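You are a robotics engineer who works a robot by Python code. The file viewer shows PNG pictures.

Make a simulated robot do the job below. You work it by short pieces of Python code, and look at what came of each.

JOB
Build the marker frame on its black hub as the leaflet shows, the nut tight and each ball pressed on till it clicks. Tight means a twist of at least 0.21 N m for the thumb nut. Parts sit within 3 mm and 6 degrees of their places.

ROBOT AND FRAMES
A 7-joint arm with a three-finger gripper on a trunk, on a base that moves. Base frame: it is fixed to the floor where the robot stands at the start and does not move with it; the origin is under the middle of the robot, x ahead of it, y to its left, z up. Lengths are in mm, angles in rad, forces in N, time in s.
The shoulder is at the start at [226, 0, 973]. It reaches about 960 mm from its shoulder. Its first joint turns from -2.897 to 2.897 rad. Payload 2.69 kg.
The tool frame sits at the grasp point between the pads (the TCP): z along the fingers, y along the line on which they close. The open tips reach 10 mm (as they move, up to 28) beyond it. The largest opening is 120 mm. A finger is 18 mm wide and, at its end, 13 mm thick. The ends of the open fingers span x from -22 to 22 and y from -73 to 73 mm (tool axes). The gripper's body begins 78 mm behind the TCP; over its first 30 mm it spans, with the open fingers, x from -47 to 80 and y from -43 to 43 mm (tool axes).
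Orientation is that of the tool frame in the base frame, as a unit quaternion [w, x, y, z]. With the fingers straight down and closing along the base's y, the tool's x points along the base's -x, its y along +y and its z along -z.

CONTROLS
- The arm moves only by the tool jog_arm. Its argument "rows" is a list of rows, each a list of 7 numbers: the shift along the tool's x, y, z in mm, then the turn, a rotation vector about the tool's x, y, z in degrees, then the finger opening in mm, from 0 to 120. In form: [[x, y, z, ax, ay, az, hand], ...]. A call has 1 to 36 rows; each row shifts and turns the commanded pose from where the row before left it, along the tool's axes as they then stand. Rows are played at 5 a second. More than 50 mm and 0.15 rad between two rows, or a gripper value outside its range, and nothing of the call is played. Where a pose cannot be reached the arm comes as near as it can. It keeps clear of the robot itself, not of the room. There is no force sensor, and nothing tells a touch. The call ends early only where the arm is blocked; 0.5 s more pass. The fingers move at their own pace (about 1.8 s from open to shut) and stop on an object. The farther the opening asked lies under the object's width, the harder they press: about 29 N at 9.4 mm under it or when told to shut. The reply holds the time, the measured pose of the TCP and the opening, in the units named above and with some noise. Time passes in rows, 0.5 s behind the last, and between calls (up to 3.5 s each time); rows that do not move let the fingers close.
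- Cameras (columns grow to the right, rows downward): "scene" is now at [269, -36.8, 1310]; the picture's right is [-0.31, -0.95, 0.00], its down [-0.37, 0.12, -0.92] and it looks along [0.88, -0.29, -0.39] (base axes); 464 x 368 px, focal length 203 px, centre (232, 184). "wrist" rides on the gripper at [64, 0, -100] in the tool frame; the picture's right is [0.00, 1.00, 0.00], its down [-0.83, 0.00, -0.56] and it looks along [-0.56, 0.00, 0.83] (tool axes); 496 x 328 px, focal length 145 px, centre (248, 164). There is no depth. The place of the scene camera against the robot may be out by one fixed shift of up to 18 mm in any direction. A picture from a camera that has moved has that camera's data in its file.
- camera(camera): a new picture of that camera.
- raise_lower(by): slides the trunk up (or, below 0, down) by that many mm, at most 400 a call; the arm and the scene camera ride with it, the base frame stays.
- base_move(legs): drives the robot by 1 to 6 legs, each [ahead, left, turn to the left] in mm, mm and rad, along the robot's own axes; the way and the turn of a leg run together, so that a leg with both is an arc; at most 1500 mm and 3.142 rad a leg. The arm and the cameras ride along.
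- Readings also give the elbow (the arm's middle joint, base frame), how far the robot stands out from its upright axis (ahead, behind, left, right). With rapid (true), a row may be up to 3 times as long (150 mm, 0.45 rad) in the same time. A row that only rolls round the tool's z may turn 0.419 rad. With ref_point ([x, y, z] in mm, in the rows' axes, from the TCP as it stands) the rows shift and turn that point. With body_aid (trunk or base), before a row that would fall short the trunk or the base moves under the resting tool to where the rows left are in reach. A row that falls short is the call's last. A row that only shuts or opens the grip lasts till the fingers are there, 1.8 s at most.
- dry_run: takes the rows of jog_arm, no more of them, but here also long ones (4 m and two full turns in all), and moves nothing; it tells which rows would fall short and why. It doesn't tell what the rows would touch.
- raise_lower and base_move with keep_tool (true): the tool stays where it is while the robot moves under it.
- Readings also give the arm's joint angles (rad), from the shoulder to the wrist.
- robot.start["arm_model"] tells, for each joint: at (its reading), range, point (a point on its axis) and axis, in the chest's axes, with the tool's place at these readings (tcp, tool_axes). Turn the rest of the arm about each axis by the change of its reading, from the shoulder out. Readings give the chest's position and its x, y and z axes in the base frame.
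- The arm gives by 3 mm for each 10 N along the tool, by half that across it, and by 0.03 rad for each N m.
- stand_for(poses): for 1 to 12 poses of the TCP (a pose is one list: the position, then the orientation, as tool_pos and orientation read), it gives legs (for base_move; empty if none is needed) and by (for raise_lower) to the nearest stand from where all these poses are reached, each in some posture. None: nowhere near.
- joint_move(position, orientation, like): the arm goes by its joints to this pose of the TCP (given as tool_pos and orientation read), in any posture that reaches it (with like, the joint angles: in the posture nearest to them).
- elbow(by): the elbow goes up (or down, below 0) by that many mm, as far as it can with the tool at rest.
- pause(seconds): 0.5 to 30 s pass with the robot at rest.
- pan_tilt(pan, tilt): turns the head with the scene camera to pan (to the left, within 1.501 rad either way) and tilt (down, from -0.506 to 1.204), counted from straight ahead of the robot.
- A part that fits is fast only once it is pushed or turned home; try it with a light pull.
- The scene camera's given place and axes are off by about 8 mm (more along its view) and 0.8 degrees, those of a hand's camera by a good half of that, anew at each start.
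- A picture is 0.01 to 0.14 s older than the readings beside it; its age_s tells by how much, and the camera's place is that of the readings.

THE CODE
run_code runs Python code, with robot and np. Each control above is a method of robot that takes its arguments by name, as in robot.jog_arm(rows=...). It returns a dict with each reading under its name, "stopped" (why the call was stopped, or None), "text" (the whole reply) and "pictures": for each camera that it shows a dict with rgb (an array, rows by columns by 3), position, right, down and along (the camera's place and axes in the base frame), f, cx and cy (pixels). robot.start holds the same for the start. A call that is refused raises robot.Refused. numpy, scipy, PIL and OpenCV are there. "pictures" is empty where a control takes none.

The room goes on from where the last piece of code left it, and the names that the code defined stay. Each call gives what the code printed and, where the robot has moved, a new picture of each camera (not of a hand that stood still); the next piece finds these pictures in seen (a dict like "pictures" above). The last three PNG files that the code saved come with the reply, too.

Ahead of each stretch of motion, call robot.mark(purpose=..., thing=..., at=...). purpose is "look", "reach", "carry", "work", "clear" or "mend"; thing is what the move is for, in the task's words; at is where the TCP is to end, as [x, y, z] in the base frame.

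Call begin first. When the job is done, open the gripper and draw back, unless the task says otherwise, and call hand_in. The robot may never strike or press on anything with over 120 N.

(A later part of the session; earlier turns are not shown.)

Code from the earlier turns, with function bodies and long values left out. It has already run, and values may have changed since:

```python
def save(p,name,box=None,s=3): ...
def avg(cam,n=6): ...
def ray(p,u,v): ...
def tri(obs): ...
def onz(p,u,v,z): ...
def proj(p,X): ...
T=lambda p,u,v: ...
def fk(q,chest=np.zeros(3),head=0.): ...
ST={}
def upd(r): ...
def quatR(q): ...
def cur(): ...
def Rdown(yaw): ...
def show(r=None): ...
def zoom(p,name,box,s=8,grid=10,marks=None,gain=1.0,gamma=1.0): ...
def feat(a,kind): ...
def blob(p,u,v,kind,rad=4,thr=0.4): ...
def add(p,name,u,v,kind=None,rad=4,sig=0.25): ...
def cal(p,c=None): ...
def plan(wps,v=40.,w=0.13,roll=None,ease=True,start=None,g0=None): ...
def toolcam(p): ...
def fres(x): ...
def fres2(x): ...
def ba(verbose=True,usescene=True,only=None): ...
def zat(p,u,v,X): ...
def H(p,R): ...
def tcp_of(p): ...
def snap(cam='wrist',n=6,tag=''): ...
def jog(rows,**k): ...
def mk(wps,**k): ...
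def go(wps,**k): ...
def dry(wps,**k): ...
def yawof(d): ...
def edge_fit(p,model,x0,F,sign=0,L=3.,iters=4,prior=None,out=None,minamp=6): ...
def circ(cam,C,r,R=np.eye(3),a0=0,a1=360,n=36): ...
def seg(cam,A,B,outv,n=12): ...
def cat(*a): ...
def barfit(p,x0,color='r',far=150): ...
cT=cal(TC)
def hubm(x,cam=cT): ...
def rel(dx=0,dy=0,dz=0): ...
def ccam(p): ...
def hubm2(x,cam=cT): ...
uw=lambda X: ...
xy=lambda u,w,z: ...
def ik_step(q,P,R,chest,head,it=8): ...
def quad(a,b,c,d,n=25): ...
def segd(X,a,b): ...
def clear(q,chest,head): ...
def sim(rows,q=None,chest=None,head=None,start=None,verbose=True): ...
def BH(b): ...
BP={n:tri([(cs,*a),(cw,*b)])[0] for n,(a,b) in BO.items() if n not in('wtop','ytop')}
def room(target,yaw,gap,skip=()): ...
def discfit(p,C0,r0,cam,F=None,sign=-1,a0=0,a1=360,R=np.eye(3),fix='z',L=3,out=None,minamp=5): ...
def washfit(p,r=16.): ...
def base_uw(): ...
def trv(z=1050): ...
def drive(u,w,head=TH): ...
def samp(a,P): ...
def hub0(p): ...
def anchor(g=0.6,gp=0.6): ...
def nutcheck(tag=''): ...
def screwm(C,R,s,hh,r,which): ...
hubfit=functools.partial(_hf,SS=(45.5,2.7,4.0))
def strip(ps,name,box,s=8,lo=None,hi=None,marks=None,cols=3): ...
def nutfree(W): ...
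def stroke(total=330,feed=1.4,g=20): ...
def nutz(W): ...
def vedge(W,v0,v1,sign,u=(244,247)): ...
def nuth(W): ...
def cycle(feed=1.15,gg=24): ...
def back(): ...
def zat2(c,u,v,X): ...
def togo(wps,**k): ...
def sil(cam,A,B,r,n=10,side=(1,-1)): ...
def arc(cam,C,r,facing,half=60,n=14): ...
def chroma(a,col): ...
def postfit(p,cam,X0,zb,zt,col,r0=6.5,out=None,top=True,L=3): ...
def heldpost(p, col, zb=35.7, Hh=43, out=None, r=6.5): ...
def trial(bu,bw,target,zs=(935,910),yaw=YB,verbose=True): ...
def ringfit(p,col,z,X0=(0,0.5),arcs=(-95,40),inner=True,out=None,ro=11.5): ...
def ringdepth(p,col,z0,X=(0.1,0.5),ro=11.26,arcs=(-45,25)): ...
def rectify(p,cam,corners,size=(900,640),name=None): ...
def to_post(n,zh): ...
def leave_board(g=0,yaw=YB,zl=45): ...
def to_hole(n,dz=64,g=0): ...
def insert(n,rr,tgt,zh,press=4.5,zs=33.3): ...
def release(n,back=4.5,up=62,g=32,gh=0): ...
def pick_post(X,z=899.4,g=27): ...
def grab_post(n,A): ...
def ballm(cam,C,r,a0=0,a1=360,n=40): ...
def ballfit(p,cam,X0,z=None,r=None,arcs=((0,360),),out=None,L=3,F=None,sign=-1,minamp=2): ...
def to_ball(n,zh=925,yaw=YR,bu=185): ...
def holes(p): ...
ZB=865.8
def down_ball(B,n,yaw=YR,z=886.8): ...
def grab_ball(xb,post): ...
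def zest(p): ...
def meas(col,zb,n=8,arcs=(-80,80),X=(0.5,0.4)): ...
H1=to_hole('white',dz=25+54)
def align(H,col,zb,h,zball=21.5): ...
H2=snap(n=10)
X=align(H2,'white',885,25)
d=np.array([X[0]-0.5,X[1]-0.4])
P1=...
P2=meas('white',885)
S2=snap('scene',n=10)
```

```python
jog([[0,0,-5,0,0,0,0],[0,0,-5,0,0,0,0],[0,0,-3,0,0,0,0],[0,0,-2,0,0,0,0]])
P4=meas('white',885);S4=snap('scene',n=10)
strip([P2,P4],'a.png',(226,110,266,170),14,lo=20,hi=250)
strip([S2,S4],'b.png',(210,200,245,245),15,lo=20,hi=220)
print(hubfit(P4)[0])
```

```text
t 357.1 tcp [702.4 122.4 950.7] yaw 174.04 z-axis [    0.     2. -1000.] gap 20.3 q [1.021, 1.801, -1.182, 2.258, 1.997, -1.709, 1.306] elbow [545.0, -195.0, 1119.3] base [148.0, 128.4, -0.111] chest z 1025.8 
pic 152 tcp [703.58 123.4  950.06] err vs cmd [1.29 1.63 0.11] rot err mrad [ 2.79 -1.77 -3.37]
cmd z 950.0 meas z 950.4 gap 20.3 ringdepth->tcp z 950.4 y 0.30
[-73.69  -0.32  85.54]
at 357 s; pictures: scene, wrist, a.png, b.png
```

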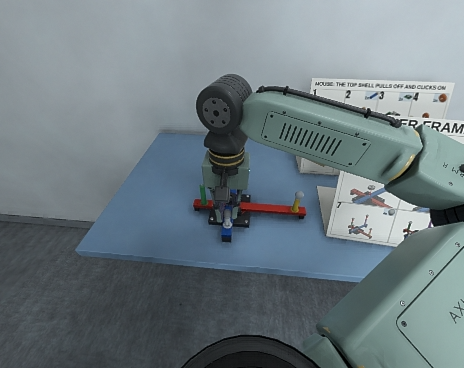

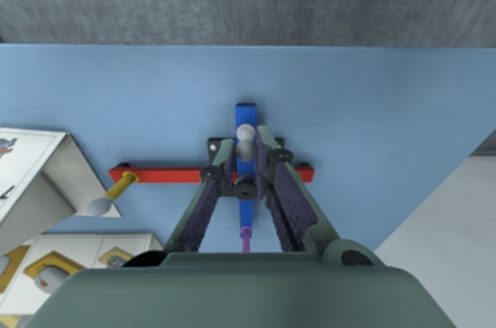

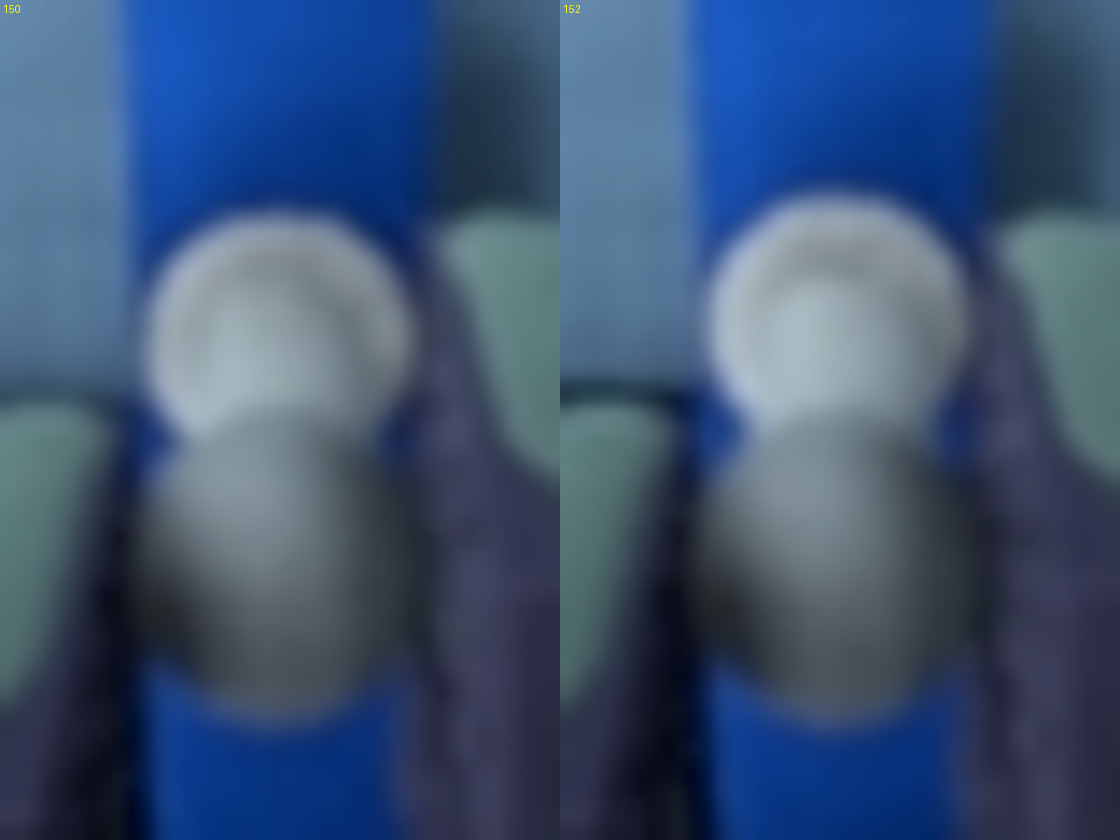

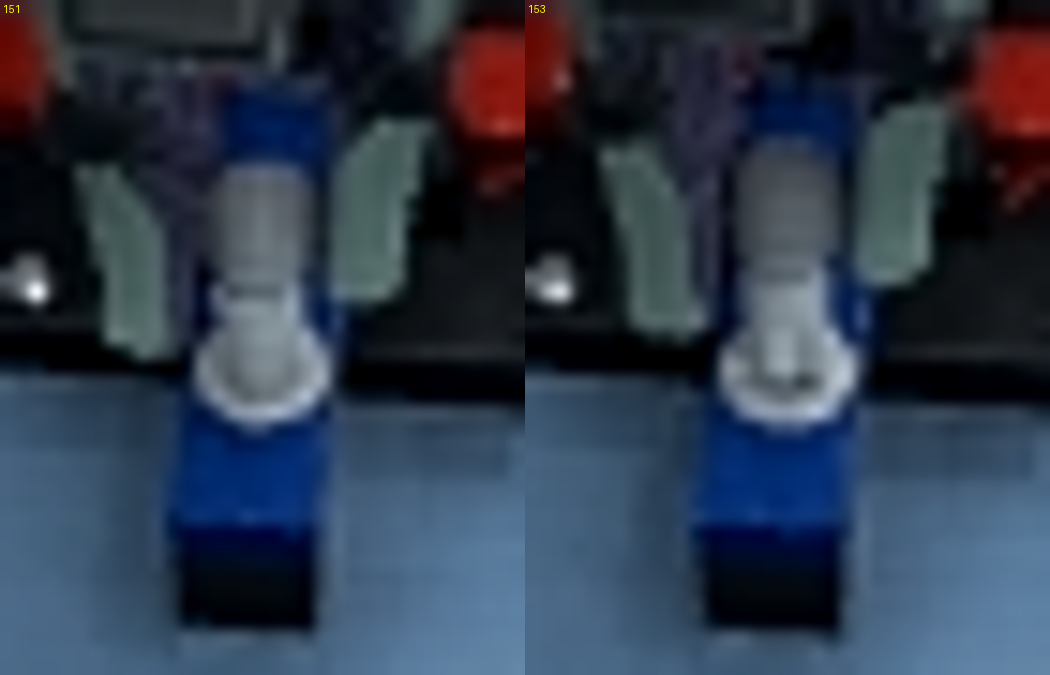

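```python
jog([[0,0,3,0,0,0,0],[0,0,3,0,0,0,0],[0,0,3.5,0,0,0,0]])
P5=meas('white',885)
print(hubfit(P5)[0])
W,S=release('ball',back=4,up=50)
strip([P4,P5,W],'a.png',(226,110,266,170),10,lo=20,hi=250)
zoom(S,'b.png',(180,140,320,250),8)
```

```text
t 357.9 tcp [702.8 121.8 945.5] yaw 173.93 z-axis [    4.     2. -1000.] gap 20.3 q [1.021, 1.792, -1.194, 2.267, 1.981, -1.702, 1.307] elbow [544.2, -198.3, 1115.7] base [148.0, 128.4, -0.111] chest z 1026.1 
pic 154 tcp [705.04 123.31 944.07] err vs cmd [2.74 1.52 3.62] rot err mrad [ 1.59 -3.29 -2.99]
cmd z 940.5 meas z 944.8 gap 20.3 ringdepth->tcp z 945.9 y 0.45
[-73.55  -0.29  80.46]
t 358.8 tcp [702.9 121.8 945.6] yaw 173.93 z-axis [    4.     2. -1000.] gap 32.6 q [1.023, 1.794, -1.192, 2.267, 1.983, -1.703, 1.309] elbow [546.3, -198.4, 1117.7] base [148.0, 128.4, -0.111] chest z 1025.8 
pic 155 tcp [705.16 123.27 944.19] err vs cmd [ 2.87  1.49 -0.26] rot err mrad [ 1.25 -3.53 -3.  ]
sim: rows 6 clear 163 elbow leaf ikerr 0.0 q [ 0.97  2.   -0.88  2.26  2.35 -1.76  1.52] elbow uw [ 556.47 -106.64 1194.93]
t 360.5 tcp [ 623.   177.3 1049.8] yaw 173.93 z-axis [    2.    -0. -1000.] gap 32.6 q [0.965, 2.0, -0.883, 2.26, 2.344, -1.751, 1.517] elbow [543.4, -164.8, 1198.0] base [148.0, 128.4, -0.111] chest z 1025.8
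at 360 s; pictures: scene, wrist, a.png, b.png
```

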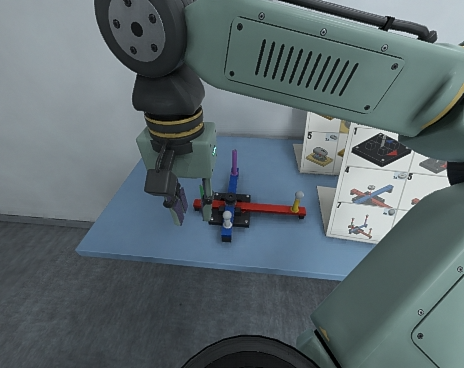

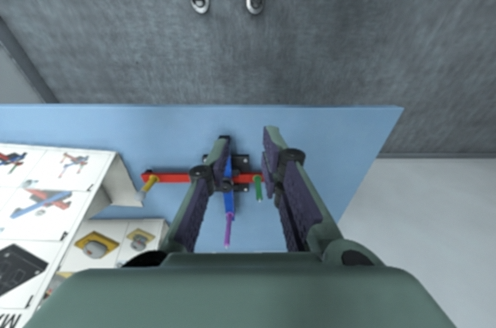

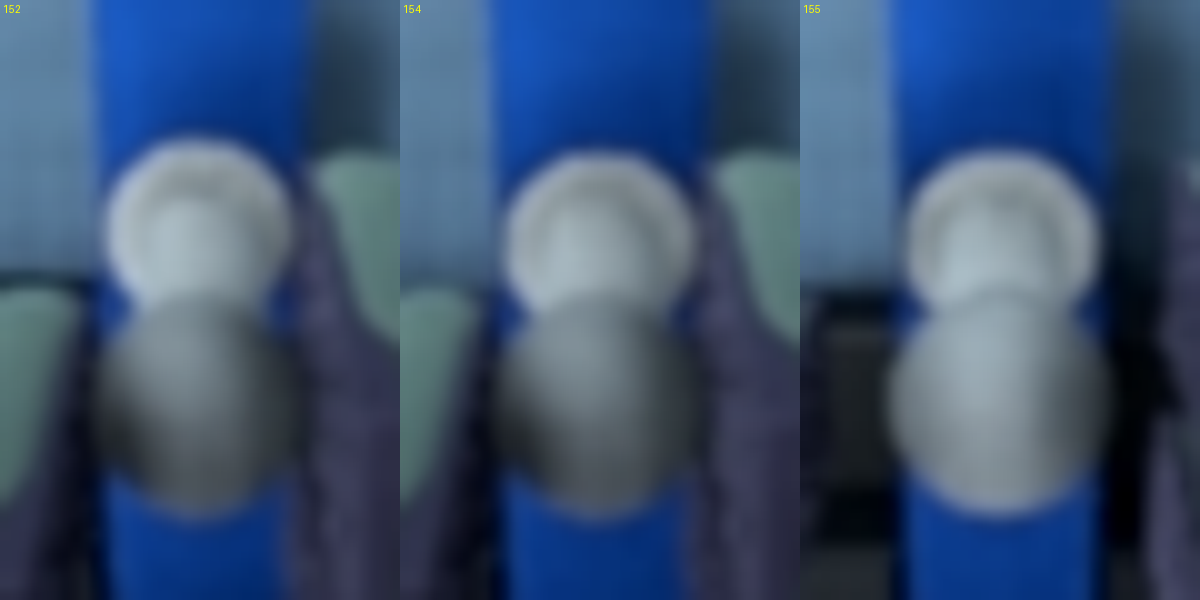

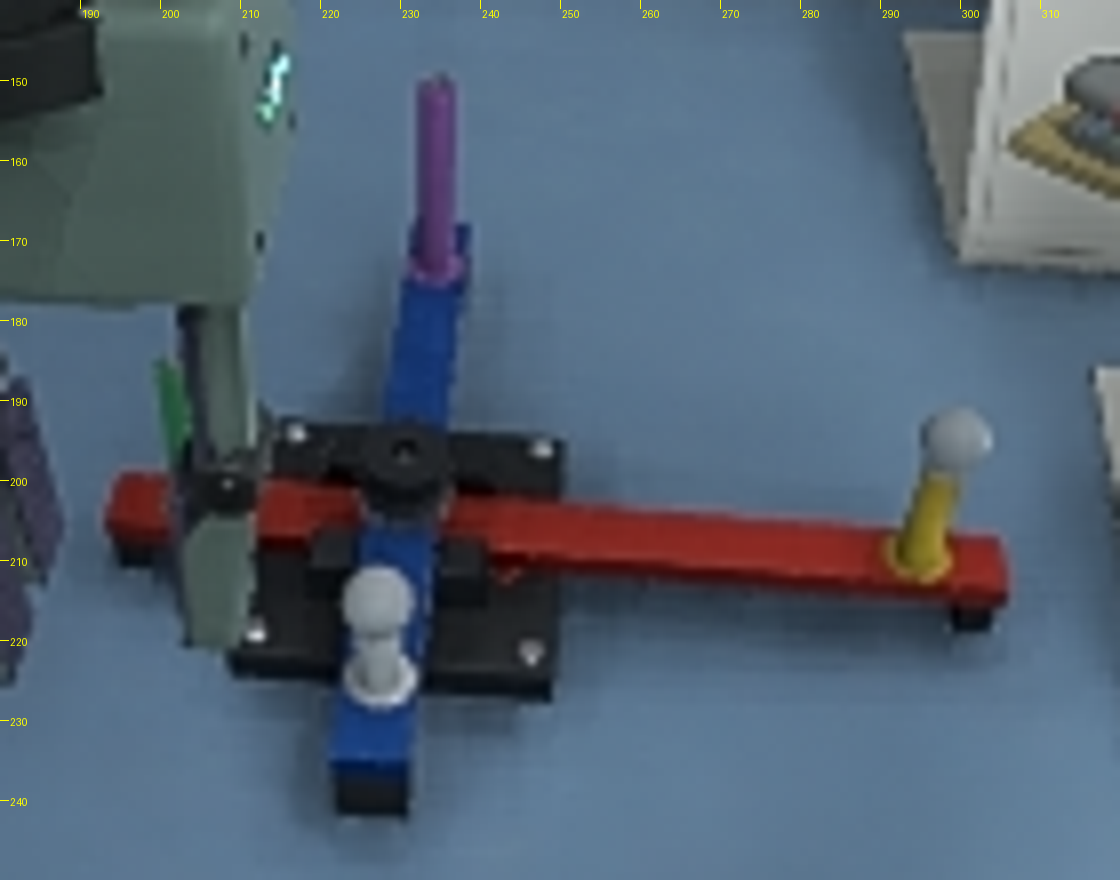

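```python
B=to_ball('b1')
zoom(B,'a.png',(188,90,308,240),7)
print(ballfit(B,ccam(B),BP['b1'],z=ZB))
print(ballfit(B,ccam(B),BP['b4'],z=ZB))
Bb1=B
```

```text
t 366.9 tcp [ 589.4 -621.5 1049.9] yaw 173.81 z-axis [    2.     4. -1000.] gap 32.6 q [0.967, 1.998, -0.883, 2.26, 2.344, -1.752, 1.515] elbow [508.6, -963.7, 1193.7] base [107.2, -668.8, -0.115] chest z 1025.2 
base uw [ 175.4  -654.23    0.  ] cmd [ 589.4 -621.5 1049.9] cmd yaw 173.78
sim: rows 10 clear 78 fing leaf ikerr 0.0 q [ 0.95  1.69 -1.32  1.79  1.75 -1.79  0.89] elbow uw [ 636.88 -929.99 1077.44]
t 369.3 tcp [ 814.9 -774.   925.5] yaw 172.66 z-axis [   -2.    -4. -1000.] gap 32.6 q [0.96, 1.744, -1.365, 1.784, 1.785, -1.735, 0.871] elbow [528.9, -987.5, 1094.6] base [107.1, -668.4, -0.115] chest z 1026.5 
pic 157 tcp [ 814.72 -772.83  925.25] err vs cmd [-0.63  1.32 -0.  ] rot err mrad [ 1.12  2.85 -1.54]
(array([ 817.1 , -773.33,   10.06]), 0.2432653236575158, 45)
(array([ 953.72, -794.87,    9.43]), 0.5487168741607643, 45)
at 369 s; pictures: scene, wrist, a.png
```

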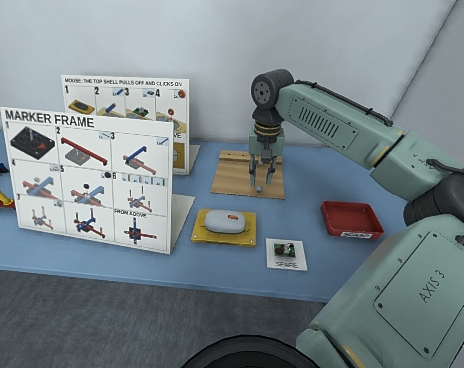

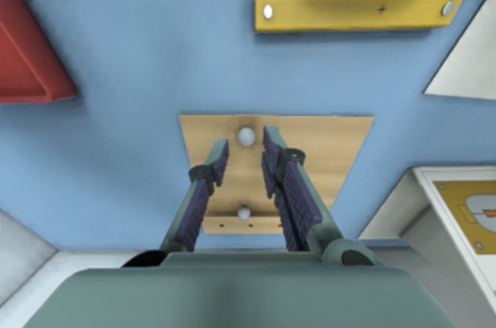

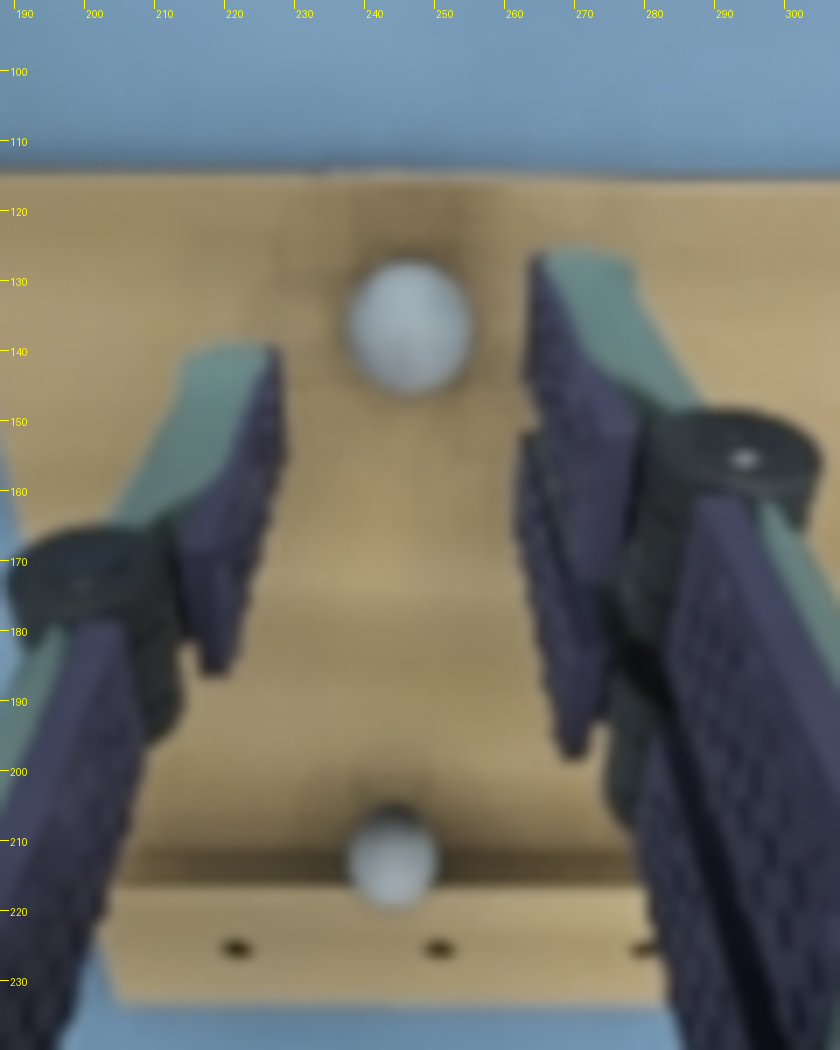

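```python
W,xb,zt,e=down_ball(B,'b1')
Wb1=W
strip([W],'a.png',(215,120,277,180),12,lo=0,hi=200,marks=e)
zoom(W,'b.png',(200,200,290,260),12)
```

```text
t 370.8 tcp [ 816.6 -772.8  886.6] yaw 172.66 z-axis [   -2.    -4. -1000.] gap 32.6 q [0.963, 1.702, -1.424, 1.813, 1.733, -1.682, 0.878] elbow [534.5, -993.7, 1078.1] base [107.1, -668.4, -0.115] chest z 1024.3 
pic 158 tcp [ 816.27 -773.    885.86] err vs cmd [-0.89  0.74 -0.94] rot err mrad [ 0.04  0.59 -2.06]
ball in tool 20.620280501142815 (array([ 0.59, -0.25, 10.15]), 0.4259316224204628, 45)
at 371 s; pictures: scene, wrist, a.png, b.png
```

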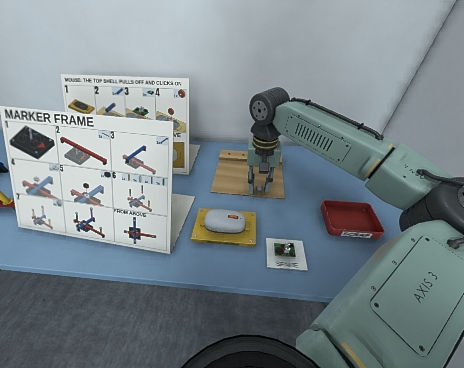

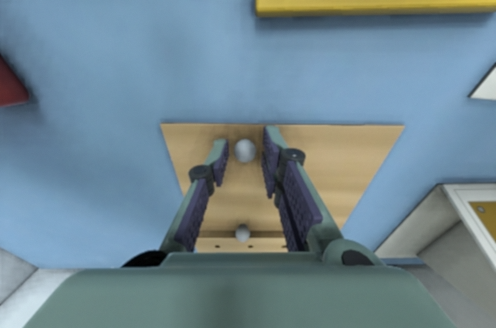

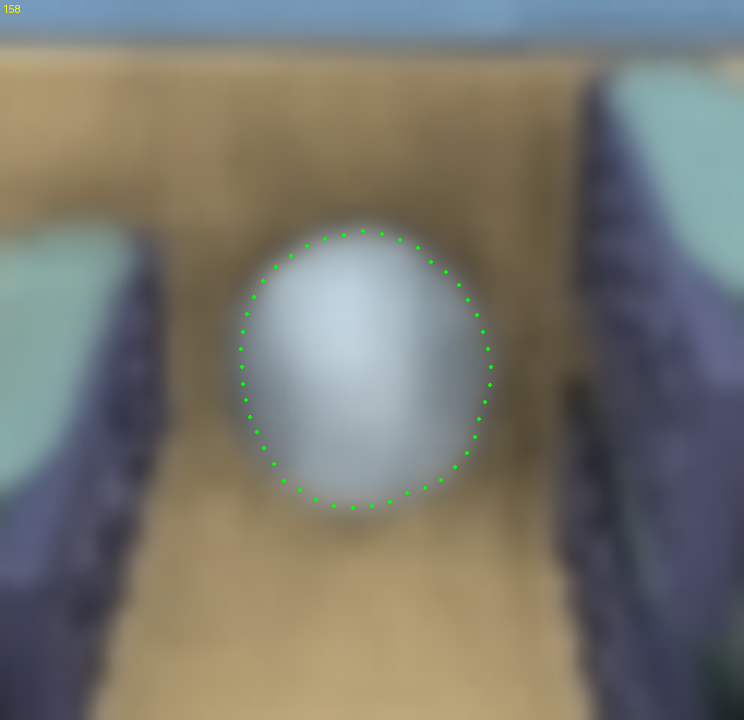

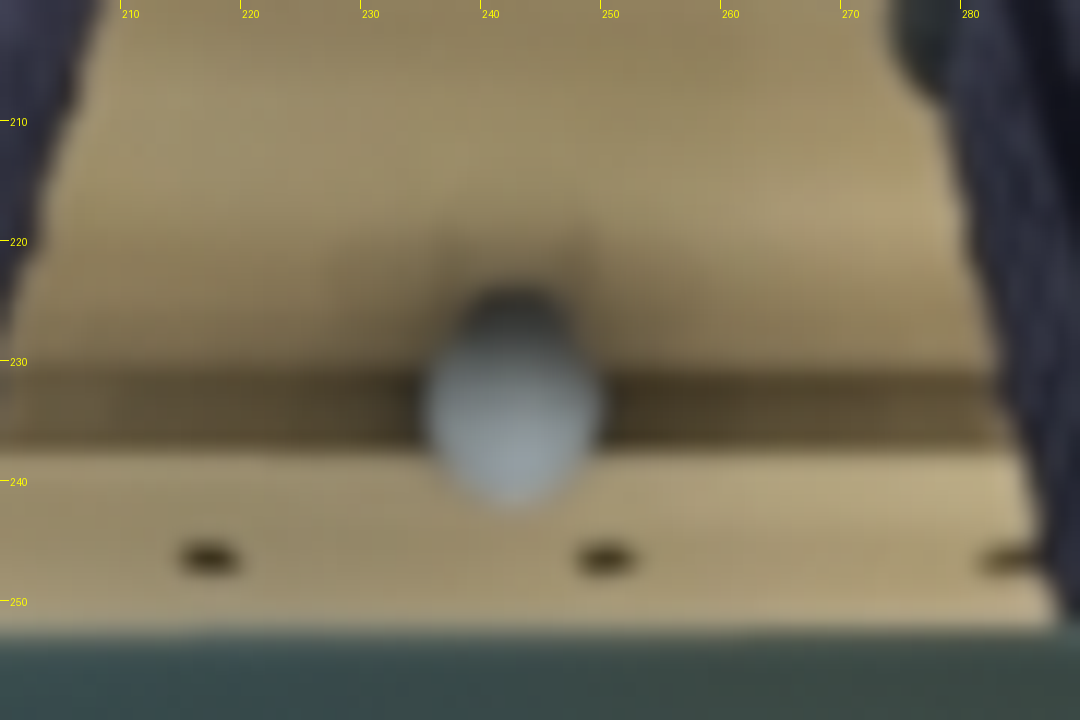

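```python
A3,B3=grab_ball(xb,'green')
print(ST['finger_gap'])
assert 18.5<ST['finger_gap']<21
leave_board(g=0,zl=30)
H1=to_hole('green',dz=65+54)
X=align(H1,'green',875,65,zball=20.8)
strip([A3,B3],'b.png',(215,120,277,180),10,lo=0,hi=200)
```

```text
t 372.0 tcp [ 817.1 -774.   886.7] yaw 172.66 z-axis [   -2.    -4. -1000.] gap 20.0 q [0.965, 1.702, -1.424, 1.812, 1.733, -1.682, 0.876] elbow [532.6, -990.2, 1075.0] base [107.1, -668.4, -0.115] chest z 1024.3 
pic 159 tcp [ 816.75 -774.57  886.56] err vs cmd [ 0.06 -0.24 -0.23] rot err mrad [-1.32  0.71 -2.58]
t 373.1 tcp [ 817.  -774.1  912. ] yaw 172.66 z-axis [   -2.    -4. -1000.] gap 20.0 q [0.962, 1.737, -1.391, 1.792, 1.773, -1.709, 0.869] elbow [530.4, -988.9, 1091.9] base [107.1, -668.4, -0.115] chest z 1026.1 
pic 160 tcp [ 818.06 -773.51  912.45] err vs cmd [ 1.38  0.82 -0.35] rot err mrad [ 0.99  0.63 -2.08]
ball (array([ 0.44,  0.59, 10.51]), 0.41901601581805514, 24)
ball (array([1.78, 0.61, 9.34]), 0.7715242252552413, 20)
20.0
sim: rows 10 clear 60 fing leaf ikerr 0.0 q [ 0.99  2.03 -0.87  2.28  2.37 -1.72  1.5 ] elbow uw [ 593.14 -905.52 1206.02]
t 375.5 tcp [ 581.3 -619.9 1048.3] yaw 174.04 z-axis [    2.    -2. -1000.] gap 19.7 q [0.953, 1.986, -0.862, 2.278, 2.354, -1.766, 1.548] elbow [512.7, -959.4, 1187.4] base [107.1, -668.4, -0.115] chest z 1025.0 
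t 381.9 tcp [ 619.5  175.1 1048.4] yaw 174.16 z-axis [   -0.    -2. -1000.] gap 19.7 q [0.951, 1.988, -0.862, 2.278, 2.354, -1.765, 1.55] elbow [552.1, -166.0, 1193.0] base [148.8, 127.9, -0.107] chest z 1024.1 
base uw [134.86 142.52   0.  ] cmd [ 619.5   175.1  1049.15] cmd yaw 174.53
sim: rows 7 clear 124 elbow leaf ikerr 0.0 q [ 0.73  1.92 -1.25  1.93  2.01 -1.73  1.28] elbow uw [ 630.98  -62.16 1157.84]
t 383.8 tcp [784.6 188.2 993.8] yaw 174.16 z-axis [    2.    -4. -1000.] gap 19.7 q [0.724, 1.925, -1.251, 1.925, 2.016, -1.73, 1.283] elbow [622.9, -126.0, 1158.7] base [148.8, 127.8, -0.107] chest z 1022.8 
pic 161 tcp [784.96 188.08 994.08] err vs cmd [0.21 0.03 0.18] rot err mrad [ 2.71 -0.43  0.96]
z 993.9272529861236
ring [(array([ 0.62,  0.75, 11.3 ]), 0.1371193393105981, 30)]
ball (array([0.01, 0.43, 9.9 ]), 0.07430603193175174, 12)
at 384 s; pictures: scene, wrist, a.png, b.png
```

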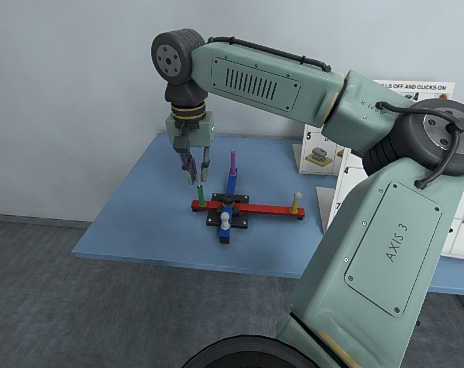

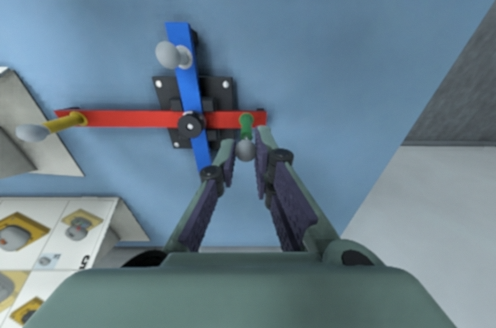

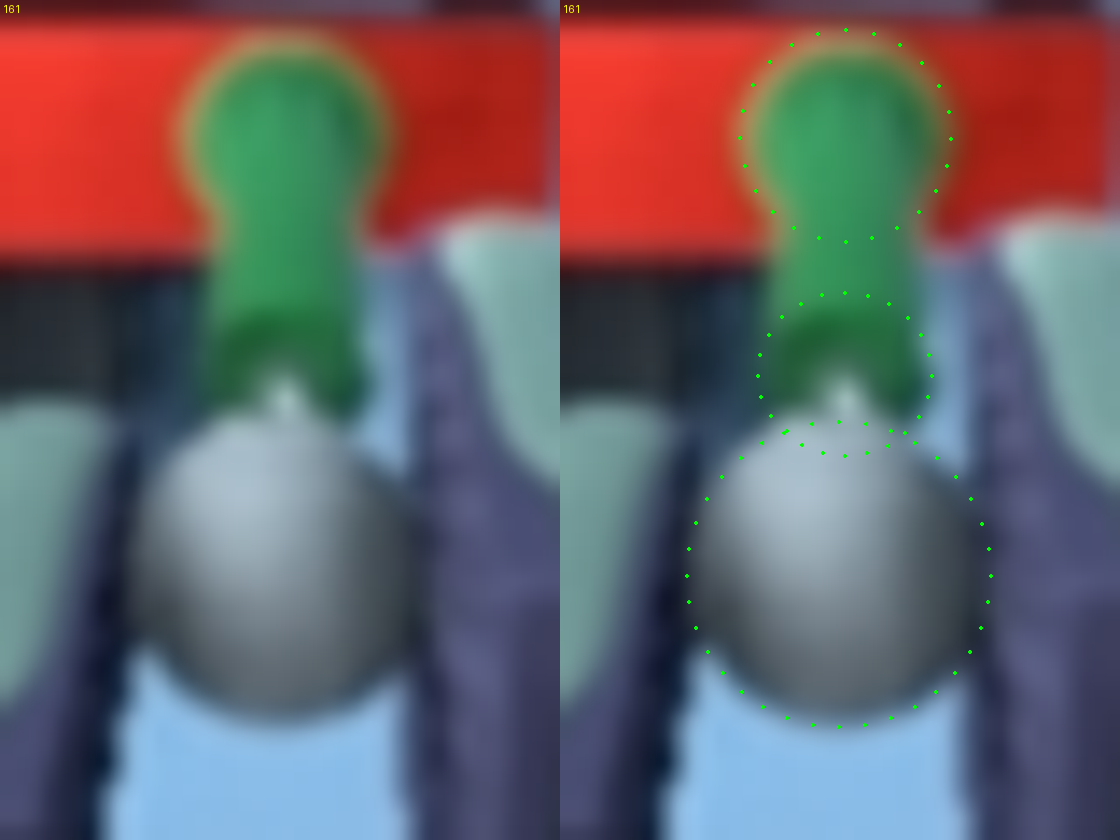

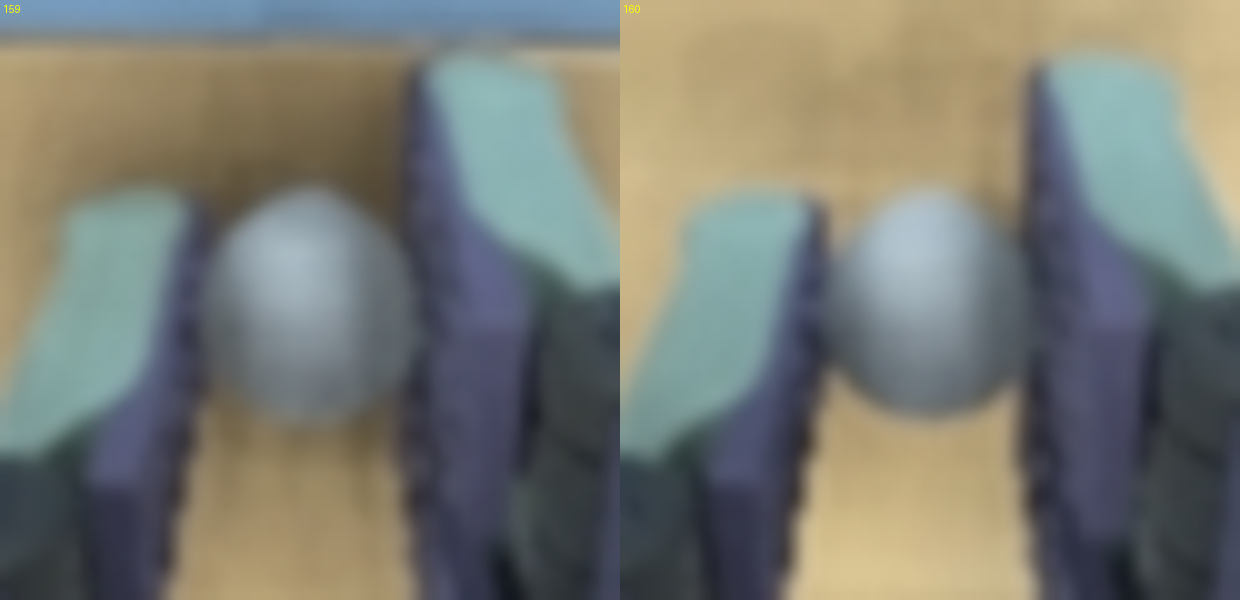

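```python
jog([[0.1,0.35,4,0,0,0,0],[0,0,4,0,0,0,0]])
H2=snap(n=10);X=align(H2,'green',875,65,zball=20.8)
d=np.array([X[0]-0.5,X[1]-0.4])
if np.abs(d).max()<0.9:
    robot.mark(purpose="work", thing="ball", at=[785,188,972])
    jog([[d[0]*.7,d[1]*.7,3,0,0,0,0],[0,0,3,0,0,0,0],[0,0,3,0,0,0,0],[0,0,3,0,0,0,0]])
    P1=meas('green',875)
    strip([H2,P1],'b.png',(226,110,266,170),14,lo=20,hi=220)
```

```text
t 384.4 tcp [784.5 188.1 985.1] yaw 174.16 z-axis [   -0.    -2. -1000.] gap 19.7 q [0.726, 1.913, -1.264, 1.939, 2.004, -1.719, 1.288] elbow [621.4, -125.7, 1155.4] base [148.7, 127.8, -0.107] chest z 1022.8 
pic 162 tcp [785.56 188.2  985.13] err vs cmd [ 0.86 -0.19 -0.77] rot err mrad [ 1.64  0.49 -0.13]
z 985.3761249415111
ring [(array([ 0.43,  0.76, 11.3 ]), 0.132183633431489, 30)]
ball (array([-0.07,  0.43,  9.84]), 0.07126263677276753, 12)
t 385.6 tcp [784.6 186.7 973. ] yaw 174.16 z-axis [    2.    -2. -1000.] gap 19.7 q [0.726, 1.897, -1.279, 1.957, 1.983, -1.703, 1.295] elbow [625.5, -130.4, 1149.9] base [148.7, 127.8, -0.107] chest z 1022.9 
pic 163 tcp [784.29 187.71 974.8 ] err vs cmd [-0.5 -0.9  0.9] rot err mrad [ 2.34 -0.7   0.54]
cmd z 973.9 meas z 973.9 gap 19.7 ringdepth->tcp z 973.8 y 1.07
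at 386 s; pictures: scene, wrist, a.png, b.png
```

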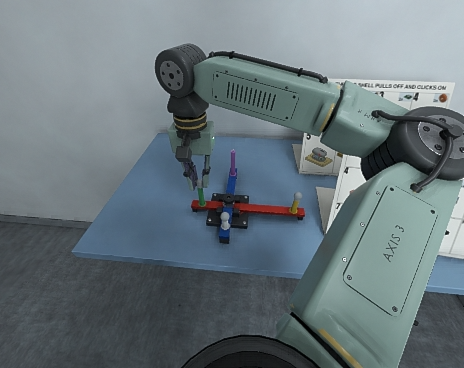

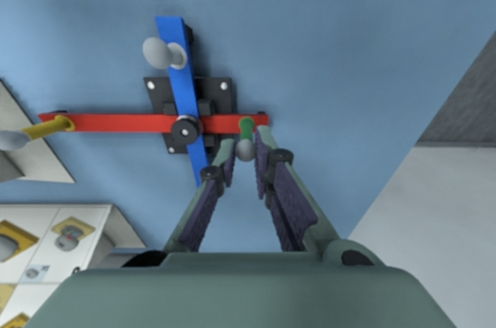

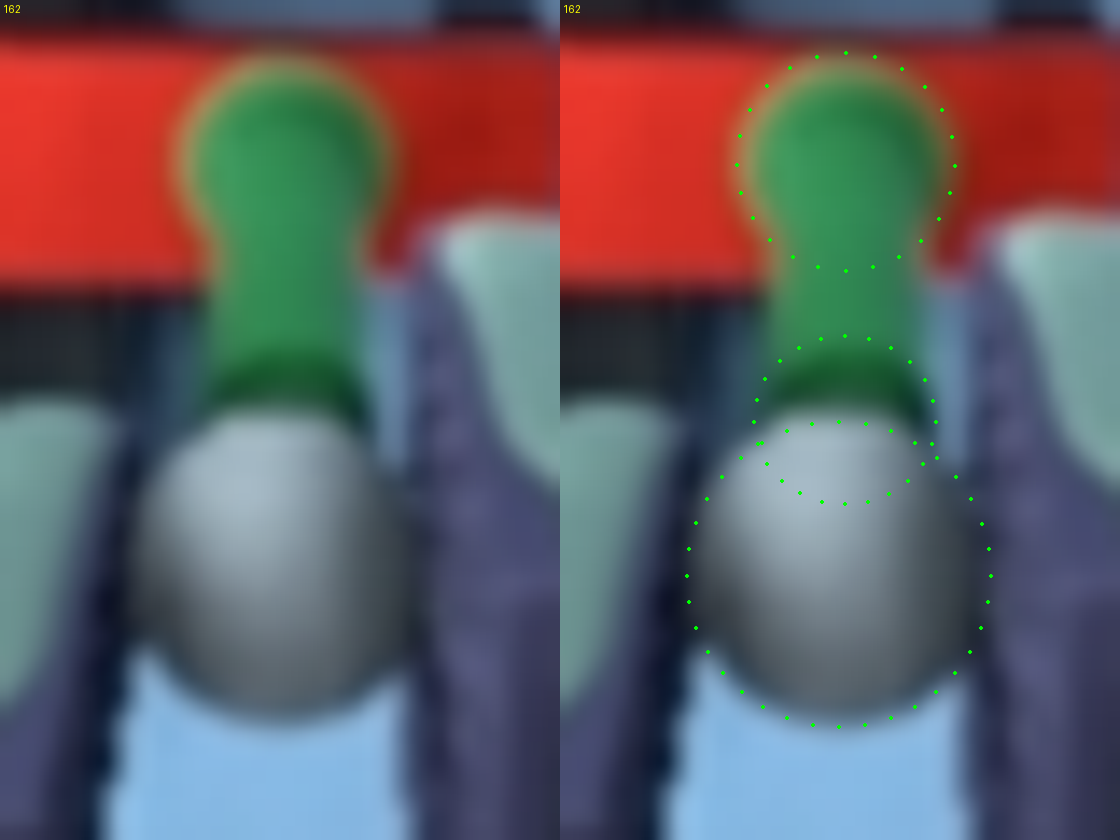

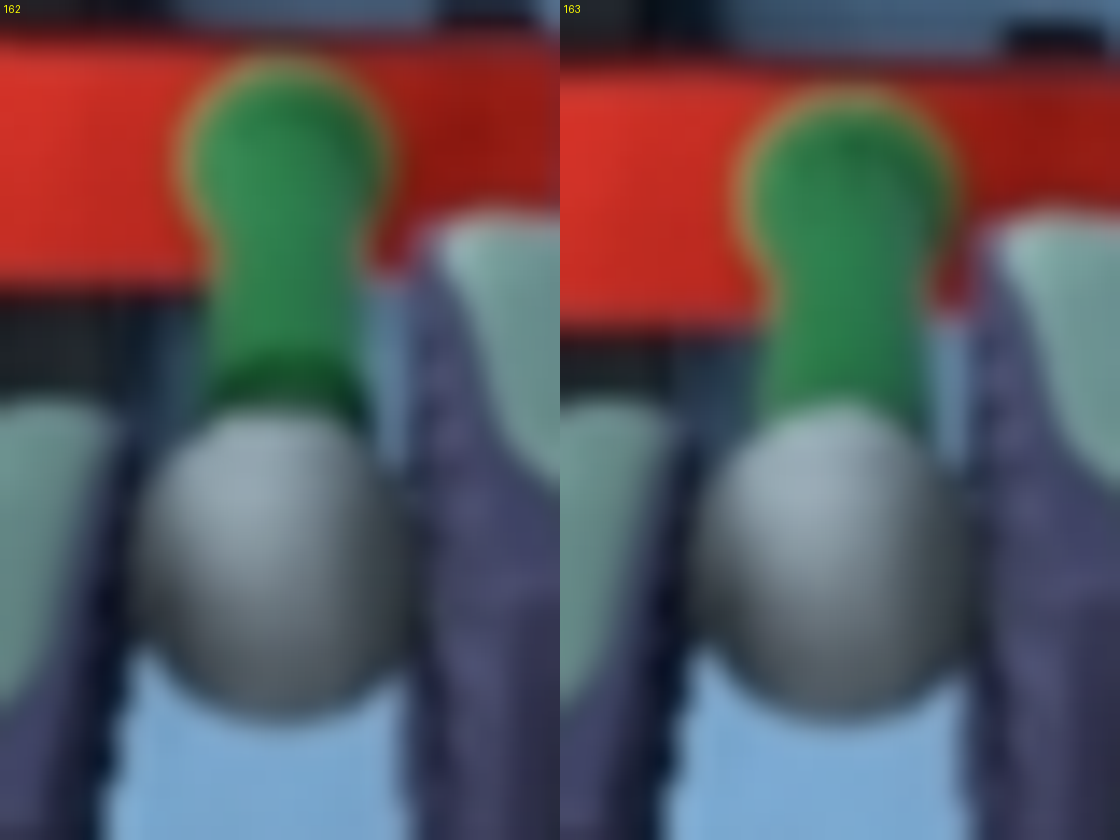

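```python
jog([[0,0.3,2.5,0,0,0,0],[0,0,2.5,0,0,0,0],[0,0,2.5,0,0,0,0],[0,0,1.2,0,0,0,0]])
P2=meas('green',875);S2=snap('scene',n=10)
strip([P1,P2],'a.png',(226,110,266,170),14,lo=20,hi=220)
for p in (H2,P1,P2):
    try: h=hubfit(p);print(h[0],h[2:],ballfit(p,cT,[0.3,.45],z=21,arcs=((130,230),),sign=1))
    except Exception as ex: print(ex)
```

```text
t 386.7 tcp [784.3 187.1 973.5] yaw 174.15 z-axis [    8.     2. -1000.] gap 19.7 q [0.726, 1.892, -1.281, 1.962, 1.976, -1.7, 1.299] elbow [623.6, -130.7, 1146.9] base [148.8, 127.8, -0.107] chest z 1024.1 
pic 164 tcp [784.48 188.39 972.59] err vs cmd [-0.34 -0.5   7.39] rot err mrad [ 3.96 -6.73 -0.72]
cmd z 965.2 meas z 973.0 gap 19.7 ringdepth->tcp z 972.6 y 0.48
[  0.99 -72.88 119.88] (array([-0.16,  1.97, -1.16,  0.37,  0.13, -0.09]), 0.16280575769599084, (85, 2)) (array([-0.18,  0.43,  9.86]), 0.07127615865682652, 12)
[  0.98 -72.89 109.41] (array([-0.22,  2.22,  0.37, -0.18,  0.12,  0.03]), 0.16032562478011286, (84, 2)) (array([-0.2 ,  0.42,  9.82]), 0.06574847783833264, 12)
[  1.06 -73.18 106.93] (array([-0.14,  2.23,  6.59,  0.09,  0.29,  0.11]), 0.17715843393580172, (84, 2)) (array([-0.34,  0.48,  9.75]), 0.08254628771532874, 12)
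at 387 s; pictures: scene, wrist, a.png
```

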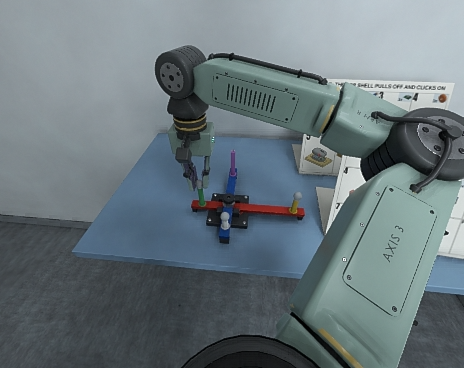

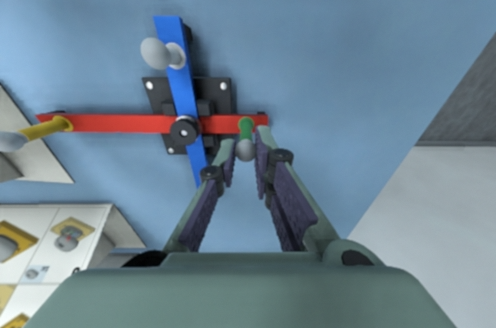

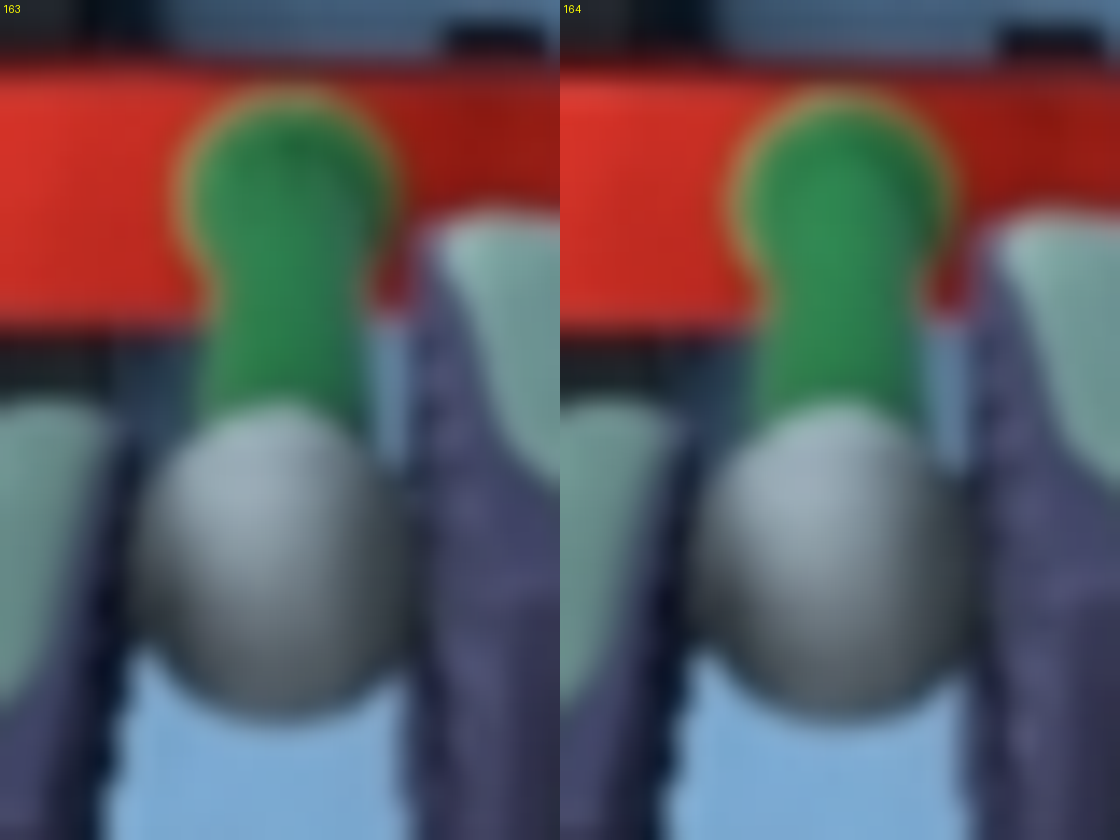

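```python
jog([[0,0,-4,0,0,0,0],[0,0,-4,0,0,0,0],[0,0,-2.5,0,0,0,0],[0,0,-2,0,0,0,0]])
P4=meas('green',875);S4=snap('scene',n=10)
strip([P2,P4],'a.png',(226,110,266,170),14,lo=20,hi=220)
strip([S2,S4],'b.png',(183,172,220,217),15,lo=10,hi=160)
print(hubfit(P4)[0])
```

```text
t 387.8 tcp [785.7 186.9 977.7] yaw 174.16 z-axis [    2.    -0. -1000.] gap 19.7 q [0.724, 1.895, -1.272, 1.953, 1.986, -1.712, 1.295] elbow [625.3, -131.8, 1149.3] base [148.7, 127.8, -0.107] chest z 1023.1 
pic 166 tcp [784.42 187.58 976.96] err vs cmd [-0.38 -1.34 -0.74] rot err mrad [ 2.96 -0.08  0.55]
cmd z 977.7 meas z 977.3 gap 19.7 ringdepth->tcp z 975.6 y 0.44
[  0.84 -73.16 111.31]
at 388 s; pictures: scene, wrist, a.png, b.png
```

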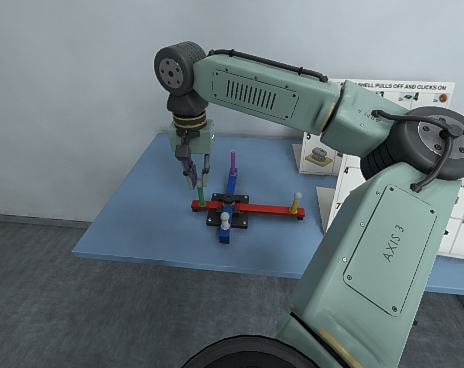

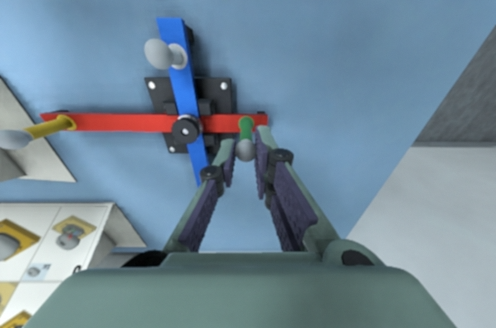

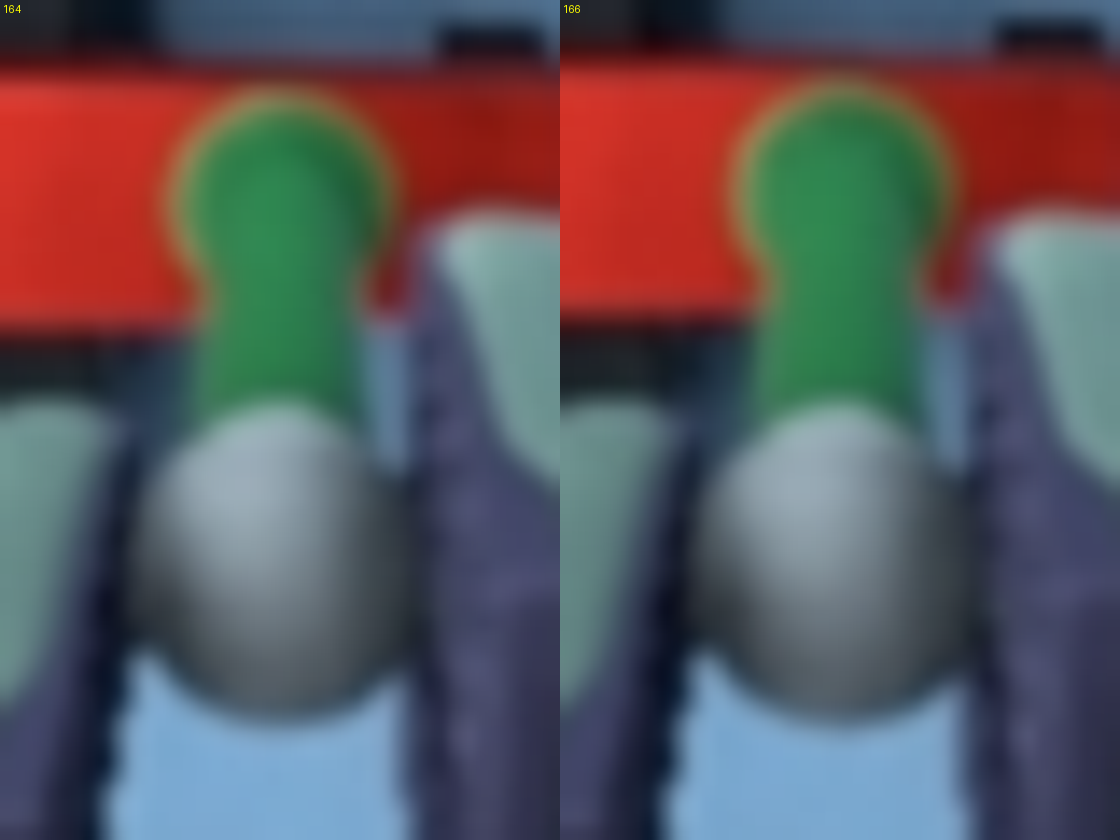

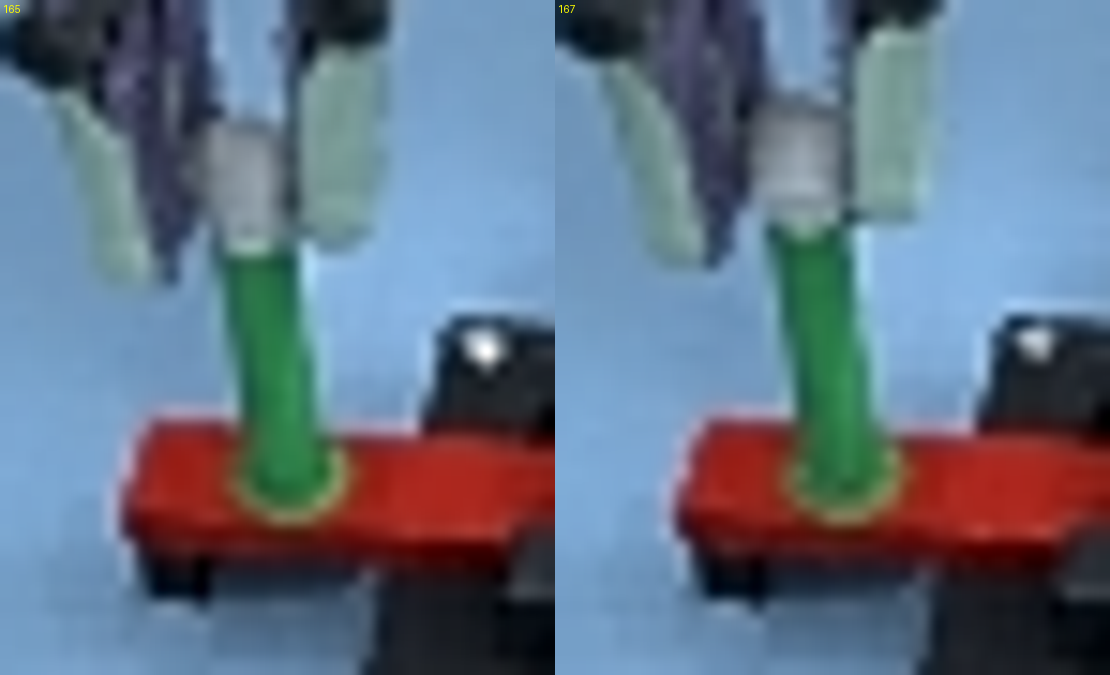

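```python
jog([[0,0,3,0,0,0,0],[0,0,3,0,0,0,0],[0,0,3.5,0,0,0,0]])
P5=meas('green',875)
print(hubfit(P5)[0])
W,S=release('ball',back=4,up=50)
strip([P4,P5,W],'a.png',(226,110,266,170),10,lo=20,hi=220)
zoom(S,'b.png',(180,140,320,250),8)
```

```text
t 388.9 tcp [784.  187.2 973.4] yaw 174.16 z-axis [    4.    -0. -1000.] gap 19.7 q [0.728, 1.897, -1.286, 1.962, 1.979, -1.695, 1.295] elbow [623.3, -131.5, 1150.4] base [148.7, 127.8, -0.107] chest z 1024.4 
pic 168 tcp [785.15 187.96 972.78] err vs cmd [ 0.33 -0.94  4.58] rot err mrad [ 2.27 -3.41 -0.2 ]
cmd z 968.2 meas z 973.1 gap 19.7 ringdepth->tcp z 972.3 y 0.54
[  1.02 -73.07 107.09]
t 389.6 tcp [783.8 188.5 971.9] yaw 174.04 z-axis [    4.    -0. -1000.] gap 32.1 q [0.73, 1.897, -1.286, 1.965, 1.979, -1.695, 1.297] elbow [624.2, -130.5, 1147.7] base [148.7, 127.8, -0.107] chest z 1024.0 
pic 169 tcp [784.96 188.79 971.57] err vs cmd [ 0.15 -0.12 -0.63] rot err mrad [ 0.53 -4.51 -0.08]
sim: rows 7 clear 122 elbow leaf ikerr 0.0 q [ 0.95  1.99 -0.87  2.27  2.35 -1.76  1.55] elbow uw [ 568.05 -107.6  1192.07]
t 391.5 tcp [ 621.3  175.9 1049.1] yaw 174.27 z-axis [    0.     0. -1000.] gap 32.1 q [0.944, 1.991, -0.867, 2.265, 2.353, -1.765, 1.548] elbow [553.3, -165.1, 1189.5] base [148.7, 127.8, -0.107] chest z 1023.7
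at 391 s; pictures: scene, wrist, a.png, b.png
```

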